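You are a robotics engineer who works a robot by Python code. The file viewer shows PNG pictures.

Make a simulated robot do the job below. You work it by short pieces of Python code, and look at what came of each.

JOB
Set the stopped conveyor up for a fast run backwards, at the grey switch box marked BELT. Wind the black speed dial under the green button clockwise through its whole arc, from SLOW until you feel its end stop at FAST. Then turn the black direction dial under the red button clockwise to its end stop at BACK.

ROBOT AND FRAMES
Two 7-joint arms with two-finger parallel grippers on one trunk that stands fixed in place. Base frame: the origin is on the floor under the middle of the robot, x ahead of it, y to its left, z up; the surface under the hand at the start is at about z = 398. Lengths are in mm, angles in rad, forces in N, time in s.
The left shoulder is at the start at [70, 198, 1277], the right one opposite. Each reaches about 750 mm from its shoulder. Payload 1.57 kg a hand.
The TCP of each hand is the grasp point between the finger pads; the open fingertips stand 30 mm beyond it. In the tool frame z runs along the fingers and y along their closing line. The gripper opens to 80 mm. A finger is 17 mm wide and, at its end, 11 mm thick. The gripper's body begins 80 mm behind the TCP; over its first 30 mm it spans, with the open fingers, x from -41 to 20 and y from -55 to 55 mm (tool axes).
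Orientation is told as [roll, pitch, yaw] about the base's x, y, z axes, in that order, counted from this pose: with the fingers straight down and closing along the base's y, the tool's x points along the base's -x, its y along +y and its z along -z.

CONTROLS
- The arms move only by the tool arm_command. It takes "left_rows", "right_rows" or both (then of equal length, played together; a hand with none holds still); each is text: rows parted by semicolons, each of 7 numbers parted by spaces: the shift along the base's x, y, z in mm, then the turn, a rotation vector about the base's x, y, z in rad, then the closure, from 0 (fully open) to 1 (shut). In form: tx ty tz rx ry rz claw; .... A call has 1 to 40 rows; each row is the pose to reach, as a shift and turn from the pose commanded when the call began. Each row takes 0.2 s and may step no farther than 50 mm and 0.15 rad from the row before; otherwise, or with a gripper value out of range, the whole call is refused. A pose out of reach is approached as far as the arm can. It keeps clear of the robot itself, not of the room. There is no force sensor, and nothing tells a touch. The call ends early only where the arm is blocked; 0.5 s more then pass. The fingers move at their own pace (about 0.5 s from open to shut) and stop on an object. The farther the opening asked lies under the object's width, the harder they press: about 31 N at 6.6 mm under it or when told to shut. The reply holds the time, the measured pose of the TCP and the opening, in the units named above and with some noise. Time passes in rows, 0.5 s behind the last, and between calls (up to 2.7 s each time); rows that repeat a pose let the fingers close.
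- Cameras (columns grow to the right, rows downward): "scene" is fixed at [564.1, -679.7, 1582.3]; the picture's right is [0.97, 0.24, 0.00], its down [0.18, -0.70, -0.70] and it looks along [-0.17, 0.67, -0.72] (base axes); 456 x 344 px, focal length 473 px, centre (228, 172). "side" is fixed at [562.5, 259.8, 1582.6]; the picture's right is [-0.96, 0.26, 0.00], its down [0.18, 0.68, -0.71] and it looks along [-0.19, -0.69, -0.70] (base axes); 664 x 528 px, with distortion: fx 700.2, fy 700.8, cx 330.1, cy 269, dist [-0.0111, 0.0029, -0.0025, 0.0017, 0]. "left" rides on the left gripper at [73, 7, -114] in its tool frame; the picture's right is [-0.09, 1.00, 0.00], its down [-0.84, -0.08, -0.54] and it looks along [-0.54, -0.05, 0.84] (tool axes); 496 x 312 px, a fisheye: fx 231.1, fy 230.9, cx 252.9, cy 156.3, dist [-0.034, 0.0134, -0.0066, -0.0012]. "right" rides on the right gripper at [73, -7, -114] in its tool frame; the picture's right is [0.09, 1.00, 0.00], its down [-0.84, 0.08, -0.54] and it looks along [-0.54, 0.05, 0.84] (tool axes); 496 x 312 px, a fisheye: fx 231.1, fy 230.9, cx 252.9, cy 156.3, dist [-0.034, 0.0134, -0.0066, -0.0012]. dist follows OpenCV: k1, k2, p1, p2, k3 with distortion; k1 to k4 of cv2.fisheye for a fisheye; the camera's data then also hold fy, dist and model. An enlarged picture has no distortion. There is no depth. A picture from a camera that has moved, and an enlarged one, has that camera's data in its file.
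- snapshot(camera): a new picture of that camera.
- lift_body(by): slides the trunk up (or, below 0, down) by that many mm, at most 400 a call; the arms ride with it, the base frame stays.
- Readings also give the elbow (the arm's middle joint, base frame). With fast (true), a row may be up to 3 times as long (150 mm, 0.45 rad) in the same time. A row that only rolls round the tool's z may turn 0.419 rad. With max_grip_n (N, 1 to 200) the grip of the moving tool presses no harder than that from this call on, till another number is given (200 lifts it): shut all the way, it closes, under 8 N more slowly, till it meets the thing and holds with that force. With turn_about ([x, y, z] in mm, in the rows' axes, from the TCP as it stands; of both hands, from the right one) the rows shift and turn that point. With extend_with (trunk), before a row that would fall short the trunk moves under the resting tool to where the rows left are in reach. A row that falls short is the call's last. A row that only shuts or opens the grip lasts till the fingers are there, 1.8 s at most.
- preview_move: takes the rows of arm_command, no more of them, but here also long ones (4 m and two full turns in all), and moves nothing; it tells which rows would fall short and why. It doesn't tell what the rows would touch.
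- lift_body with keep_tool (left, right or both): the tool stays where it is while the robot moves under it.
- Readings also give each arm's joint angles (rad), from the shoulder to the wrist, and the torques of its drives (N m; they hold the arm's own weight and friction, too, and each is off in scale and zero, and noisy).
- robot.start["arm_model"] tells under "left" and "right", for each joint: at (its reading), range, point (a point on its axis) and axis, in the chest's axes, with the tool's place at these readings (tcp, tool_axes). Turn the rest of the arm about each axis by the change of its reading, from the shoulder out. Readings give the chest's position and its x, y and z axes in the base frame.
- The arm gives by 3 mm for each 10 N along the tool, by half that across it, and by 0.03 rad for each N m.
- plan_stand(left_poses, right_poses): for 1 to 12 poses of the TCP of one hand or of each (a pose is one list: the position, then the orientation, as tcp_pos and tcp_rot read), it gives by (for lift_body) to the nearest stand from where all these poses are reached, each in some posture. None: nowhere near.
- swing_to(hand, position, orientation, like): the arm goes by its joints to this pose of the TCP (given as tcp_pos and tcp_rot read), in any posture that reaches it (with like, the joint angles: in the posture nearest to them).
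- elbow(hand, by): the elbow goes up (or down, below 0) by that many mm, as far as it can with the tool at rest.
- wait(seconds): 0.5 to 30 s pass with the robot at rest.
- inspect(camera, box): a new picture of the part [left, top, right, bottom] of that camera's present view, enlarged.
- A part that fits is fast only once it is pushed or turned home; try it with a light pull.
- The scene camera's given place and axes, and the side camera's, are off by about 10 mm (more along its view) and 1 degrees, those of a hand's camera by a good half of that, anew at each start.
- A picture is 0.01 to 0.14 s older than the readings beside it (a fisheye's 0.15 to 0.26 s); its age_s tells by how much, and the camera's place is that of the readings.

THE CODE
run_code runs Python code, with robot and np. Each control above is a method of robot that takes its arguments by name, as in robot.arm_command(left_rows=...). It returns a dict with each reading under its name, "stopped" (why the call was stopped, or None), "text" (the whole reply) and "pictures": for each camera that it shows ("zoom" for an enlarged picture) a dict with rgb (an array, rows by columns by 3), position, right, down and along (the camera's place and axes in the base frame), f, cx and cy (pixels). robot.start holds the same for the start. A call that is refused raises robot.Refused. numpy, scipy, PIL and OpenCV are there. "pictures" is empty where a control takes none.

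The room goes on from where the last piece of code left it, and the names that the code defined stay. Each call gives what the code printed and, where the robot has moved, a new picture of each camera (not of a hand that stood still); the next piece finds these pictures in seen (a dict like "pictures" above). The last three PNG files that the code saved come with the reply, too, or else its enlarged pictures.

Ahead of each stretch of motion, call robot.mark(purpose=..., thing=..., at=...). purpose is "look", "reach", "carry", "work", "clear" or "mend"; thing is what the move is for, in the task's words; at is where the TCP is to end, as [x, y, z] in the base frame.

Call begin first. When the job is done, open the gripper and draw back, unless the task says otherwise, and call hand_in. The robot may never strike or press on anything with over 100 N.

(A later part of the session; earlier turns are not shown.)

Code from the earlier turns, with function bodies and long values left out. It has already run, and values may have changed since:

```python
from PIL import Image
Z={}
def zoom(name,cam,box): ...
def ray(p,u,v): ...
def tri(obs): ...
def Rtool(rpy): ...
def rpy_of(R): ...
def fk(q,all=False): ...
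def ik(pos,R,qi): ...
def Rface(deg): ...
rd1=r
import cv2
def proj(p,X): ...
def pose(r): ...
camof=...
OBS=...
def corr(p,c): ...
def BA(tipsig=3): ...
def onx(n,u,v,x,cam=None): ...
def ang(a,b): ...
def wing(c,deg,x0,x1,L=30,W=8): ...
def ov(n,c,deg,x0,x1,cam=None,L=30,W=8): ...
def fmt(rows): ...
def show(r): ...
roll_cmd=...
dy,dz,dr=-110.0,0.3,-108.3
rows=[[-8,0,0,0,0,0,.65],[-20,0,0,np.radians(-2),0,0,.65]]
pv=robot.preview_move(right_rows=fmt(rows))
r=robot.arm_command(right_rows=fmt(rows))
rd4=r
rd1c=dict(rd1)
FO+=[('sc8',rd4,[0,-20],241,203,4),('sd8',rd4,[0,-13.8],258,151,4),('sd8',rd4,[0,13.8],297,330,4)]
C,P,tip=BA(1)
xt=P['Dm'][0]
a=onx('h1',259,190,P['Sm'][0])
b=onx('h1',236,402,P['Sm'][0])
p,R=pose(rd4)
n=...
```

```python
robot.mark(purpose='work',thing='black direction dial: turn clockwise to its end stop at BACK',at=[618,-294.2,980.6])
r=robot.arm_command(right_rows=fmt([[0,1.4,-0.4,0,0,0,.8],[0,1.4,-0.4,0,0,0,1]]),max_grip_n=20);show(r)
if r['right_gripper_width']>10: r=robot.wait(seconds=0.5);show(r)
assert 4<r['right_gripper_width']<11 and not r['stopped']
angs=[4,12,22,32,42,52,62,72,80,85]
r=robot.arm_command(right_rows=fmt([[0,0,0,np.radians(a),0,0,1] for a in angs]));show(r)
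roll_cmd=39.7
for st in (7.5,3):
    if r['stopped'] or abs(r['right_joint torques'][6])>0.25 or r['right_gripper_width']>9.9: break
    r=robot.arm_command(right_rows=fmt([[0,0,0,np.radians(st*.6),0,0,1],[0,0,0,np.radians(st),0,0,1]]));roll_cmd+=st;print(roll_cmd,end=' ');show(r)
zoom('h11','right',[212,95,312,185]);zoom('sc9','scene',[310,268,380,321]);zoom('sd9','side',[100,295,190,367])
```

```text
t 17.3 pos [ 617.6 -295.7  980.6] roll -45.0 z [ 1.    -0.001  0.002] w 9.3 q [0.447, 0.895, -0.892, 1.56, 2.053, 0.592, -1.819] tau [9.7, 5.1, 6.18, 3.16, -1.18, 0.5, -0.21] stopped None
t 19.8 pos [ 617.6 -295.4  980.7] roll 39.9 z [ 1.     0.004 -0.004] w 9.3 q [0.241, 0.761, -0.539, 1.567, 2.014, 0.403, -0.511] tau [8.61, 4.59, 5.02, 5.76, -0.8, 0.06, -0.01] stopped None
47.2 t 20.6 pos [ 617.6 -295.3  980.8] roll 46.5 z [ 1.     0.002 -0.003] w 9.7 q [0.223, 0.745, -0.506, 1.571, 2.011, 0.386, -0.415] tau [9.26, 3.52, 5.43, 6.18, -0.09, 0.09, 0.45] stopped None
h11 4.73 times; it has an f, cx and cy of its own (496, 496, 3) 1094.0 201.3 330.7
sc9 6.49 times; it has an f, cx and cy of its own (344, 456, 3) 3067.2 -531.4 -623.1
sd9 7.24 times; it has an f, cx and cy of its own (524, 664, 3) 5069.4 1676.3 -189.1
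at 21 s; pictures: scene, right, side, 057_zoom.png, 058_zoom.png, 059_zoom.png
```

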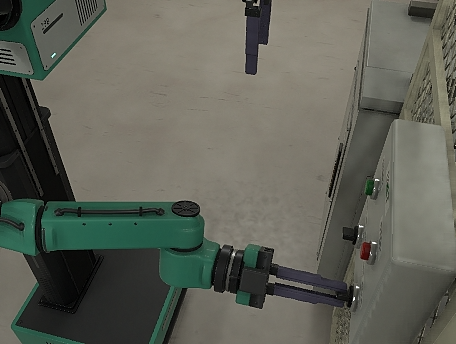

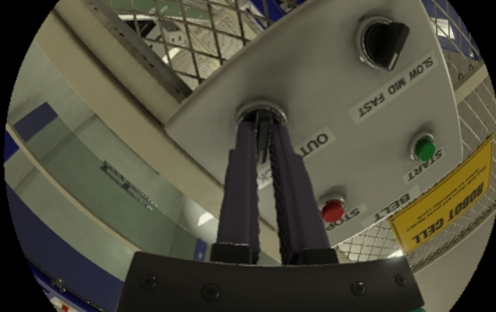

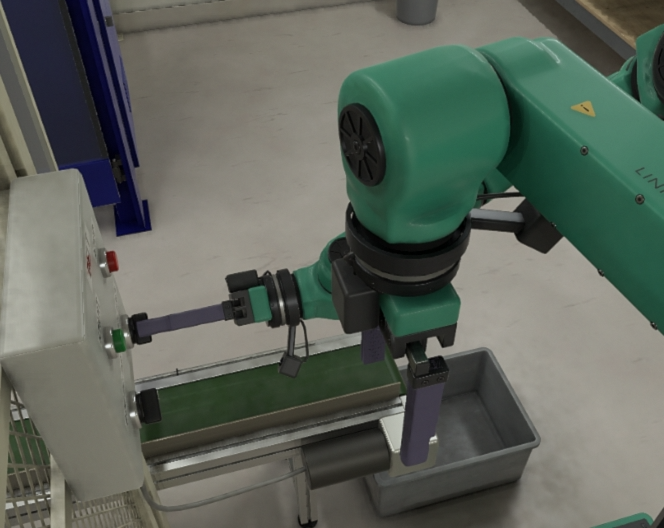

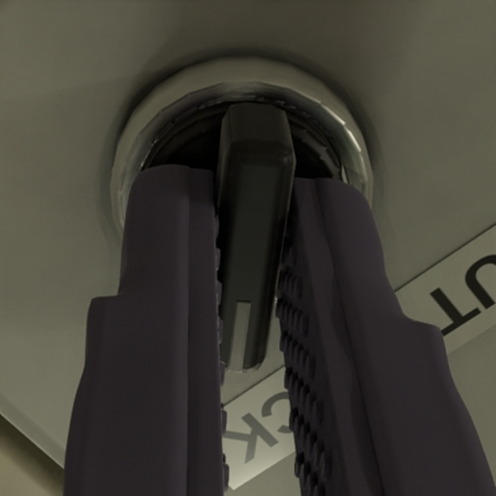

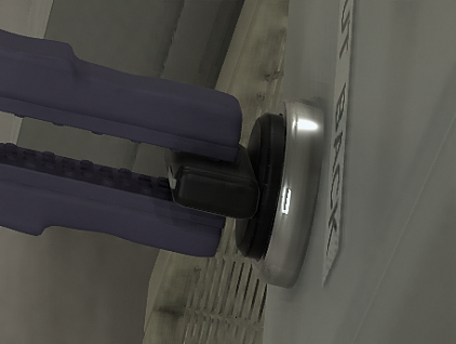

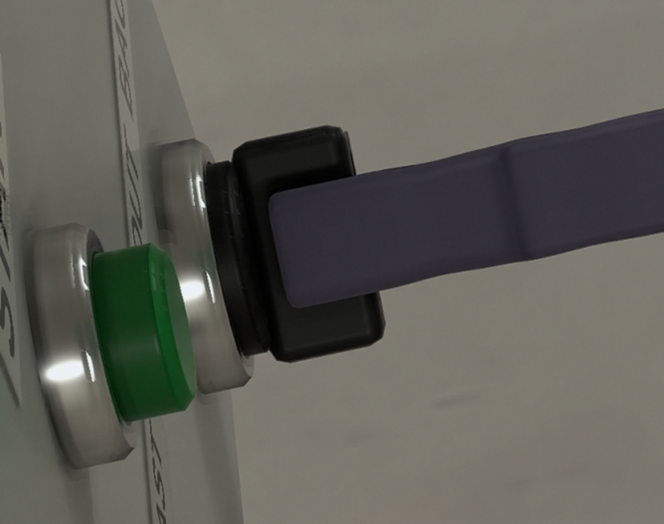

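```python
robot.mark(purpose='clear',thing='black direction dial at BACK',at=[508,-295,981])
r=robot.arm_command(right_rows=fmt([[0,0,0,0,0,0,.65]]));show(r)
assert r['right_gripper_width']>22
rows=[[-8,0,0,0,0,0,.65],[-25,0,0,0,0,0,.55],[-50,0,0,0,0,0,.3],[-78,0,0,0,0,0,0],[-100,0,0,0,0,0,0],[-110,0,0,0,0,0,0]]
pv=robot.preview_move(right_rows=fmt(rows));print(pv['text'])
r=robot.arm_command(right_rows=fmt(rows));show(r);rd5=r
zoom('f1','right',[200,0,440,200]);zoom('f2','scene',[315,165,400,320]);zoom('f3','side',[80,235,200,440])
```

```text
t 21.3 pos [ 617.4 -294.5  980.4] roll 47.1 z [1.    0.001 0.001] w 27.4 q [0.22, 0.735, -0.501, 1.567, 1.993, 0.384, -0.396] tau [7.54, 4.53, 5.37, 4.51, -0.64, 0.21, 0.1] stopped None
every row is in reach
t 23.0 pos [ 507.6 -293.6  980.2] roll 47.4 z [ 1.     0.002 -0.007] w 79.6 q [-0.222, 1.011, -0.415, 1.993, 1.958, 0.651, -0.279] tau [5.0, 5.52, 4.91, 4.28, -0.83, 0.45, -0.02] stopped None
f1 1.21 times; it has an f, cx and cy of its own (496, 496, 3) 280.3 79.6 385.7
f2 2.22 times; it has an f, cx and cy of its own (344, 456, 3) 1048.8 -50.0 15.5
f3 2.54 times; it has an f, cx and cy of its own (524, 664, 3) 1780.4 817.1 86.2
at 23 s; pictures: scene, right, side, 064_zoom.png, 065_zoom.png, 066_zoom.png
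```

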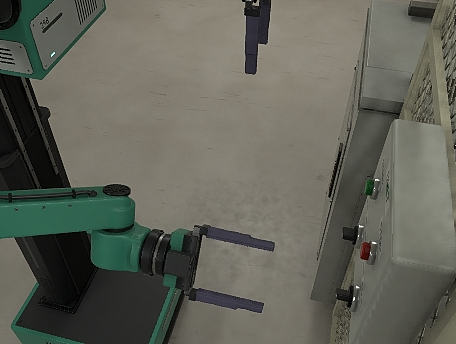

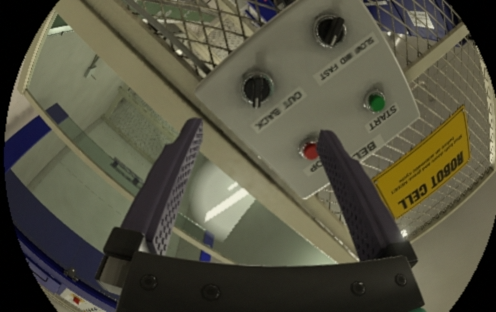

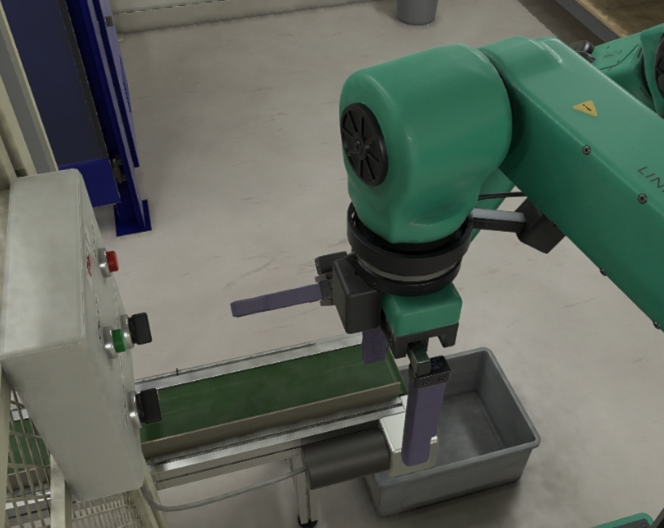

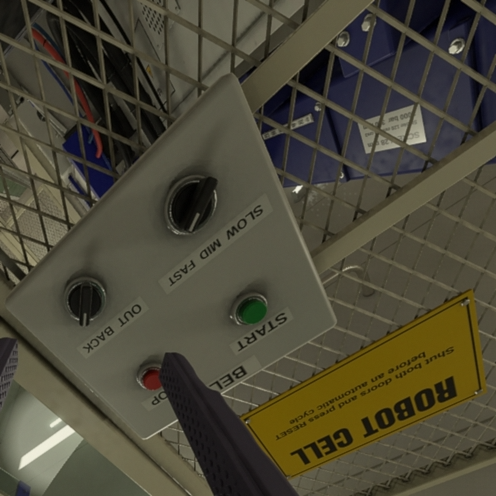

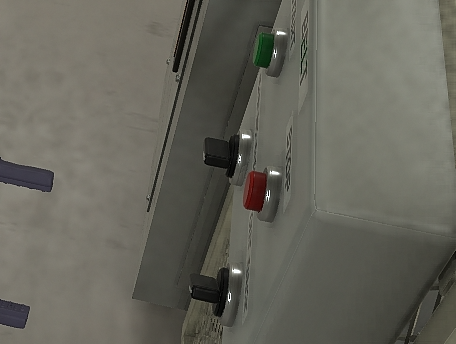

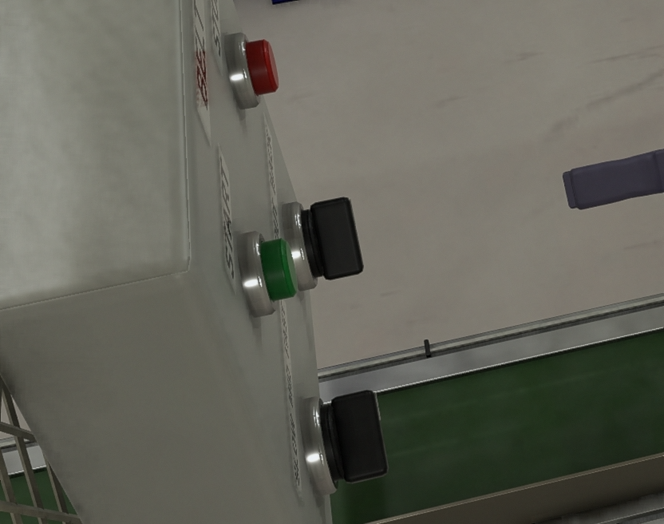

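```python
p=corr(zoom('f4','right',[225,0,375,135]),C['right'])
sc=4;ys=np.arange(-130,-350,-1/sc);zs=np.arange(1040,945,-1/sc)
Y,ZZ=np.meshgrid(ys,zs);X=np.stack([np.full_like(Y,633.6),Y,ZZ],-1)-p['position']
d=X@p['along'];u=p['cx']+p['f']*(X@p['right'])/d;v=p['cy']+p['f']*(X@p['down'])/d
im=cv2.remap(p['rgb'],u.astype('f4'),v.astype('f4'),cv2.INTER_CUBIC);im=np.clip((im/255.)**0.6*255,0,255).astype(np.uint8)
for cy,a in((-185,60),(-294.5,45)):
    dd=np.array([np.sin(np.radians(a)),-np.cos(np.radians(a))]);nn=np.array([-dd[1],dd[0]]);c=np.array([(-130-cy)*sc,(1040-980.8)*sc])
    for s in(-1,1): cv2.line(im,tuple(map(int,c-dd*110+s*nn*30)),tuple(map(int,c+dd*110+s*nn*30)),(255,255,0),1)
Image.fromarray(im).save('face.png')
```

```text
f4 2.42 times; it has an f, cx and cy of its own (496, 496, 3) 558.9 81.9 539.2
Traceback (most recent call last):
  File "code23", line 6, in <module>
    im=cv2.remap(p['rgb'],u.astype('f4'),v.astype('f4'),cv2.INTER_CUBIC);im=np.clip((im/255.)**0.6*255,0,255).astype(np.uint8)
                 ~^^^^^^^
KeyError: 'rgb'
at 23 s; pictures: 068_zoom.png
```

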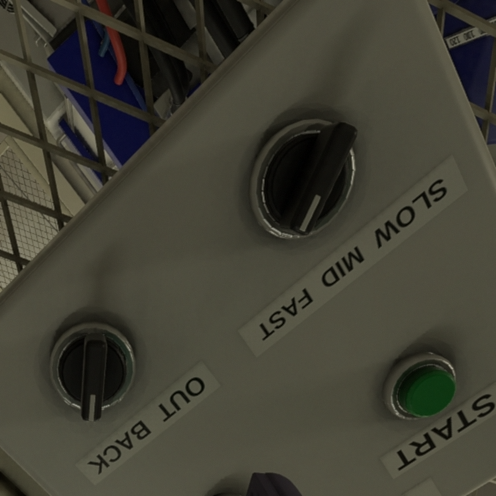

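```python
im=cv2.remap(Z['f4']['rgb'],u.astype('f4'),v.astype('f4'),cv2.INTER_CUBIC);im=np.clip((im/255.)**0.6*255,0,255).astype(np.uint8)
for cy,a in((-185,60),(-294.5,45)):
    dd=np.array([np.sin(np.radians(a)),-np.cos(np.radians(a))]);nn=np.array([-dd[1],dd[0]]);c=np.array([(-130-cy)*sc,(1040-980.8)*sc])
    for s in(-1,1): cv2.line(im,tuple(map(int,c-dd*110+s*nn*30)),tuple(map(int,c+dd*110+s*nn*30)),(255,255,0),1)
Image.fromarray(im).save('face.png')
print(ang(onx('f4',347,127,633.6,'right'),onx('f4',302,231,633.6,'right')),ang(onx('f4',96,342,633.6,'right'),onx('f4',91,420,633.6,'right')))
```

```text
57.361804685705394 44.4580691010311
at 23 s; pictures: face.png
```

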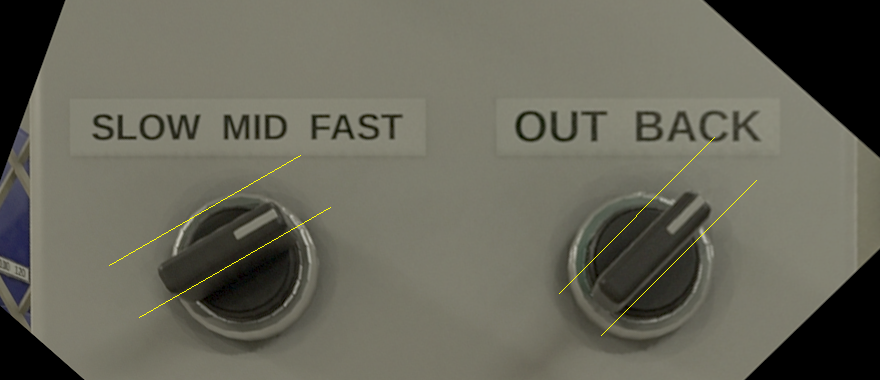

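```python
zoom('g1','side',[115,365,205,437]);zoom('g2','side',[100,295,190,367])
Image.fromarray(np.vstack([np.hstack([Z['sd7']['rgb'][100:500,50:450],Z['g1']['rgb'][100:500,50:450]]),np.hstack([Z['sd9']['rgb'][50:450,50:450],Z['g2']['rgb'][50:450,50:450]])])).save('cmp.png')
```

```text
g1 7.22 times; it has an f, cx and cy of its own (524, 664, 3) 5052.1 1564.1 -694.2
g2 7.24 times; it has an f, cx and cy of its own (524, 664, 3) 5069.4 1676.3 -189.1
at 23 s; pictures: cmp.png
```

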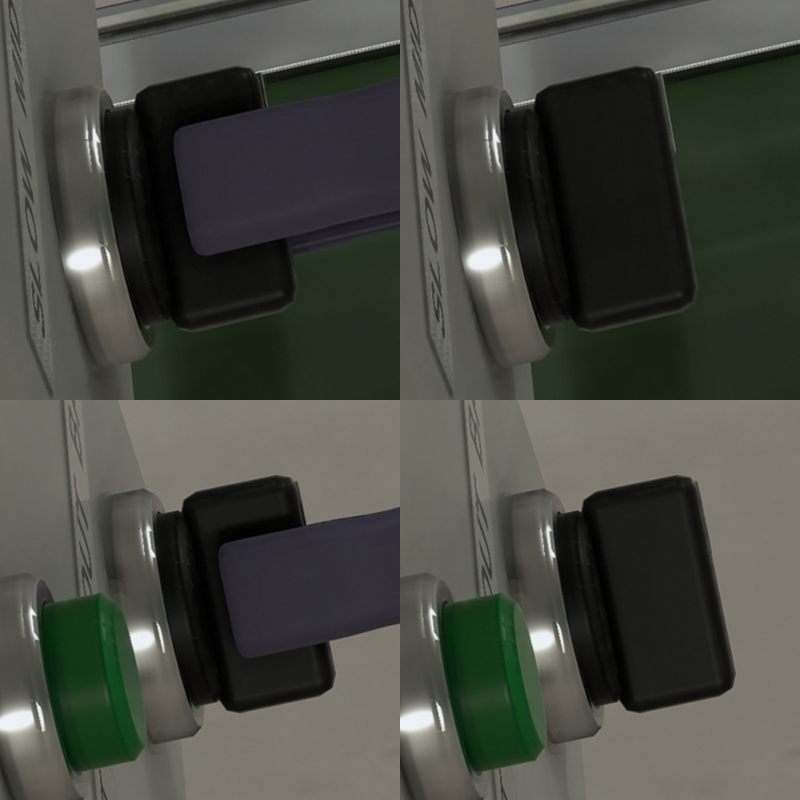

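Request:
hand_in()

```text
Handed in.
```

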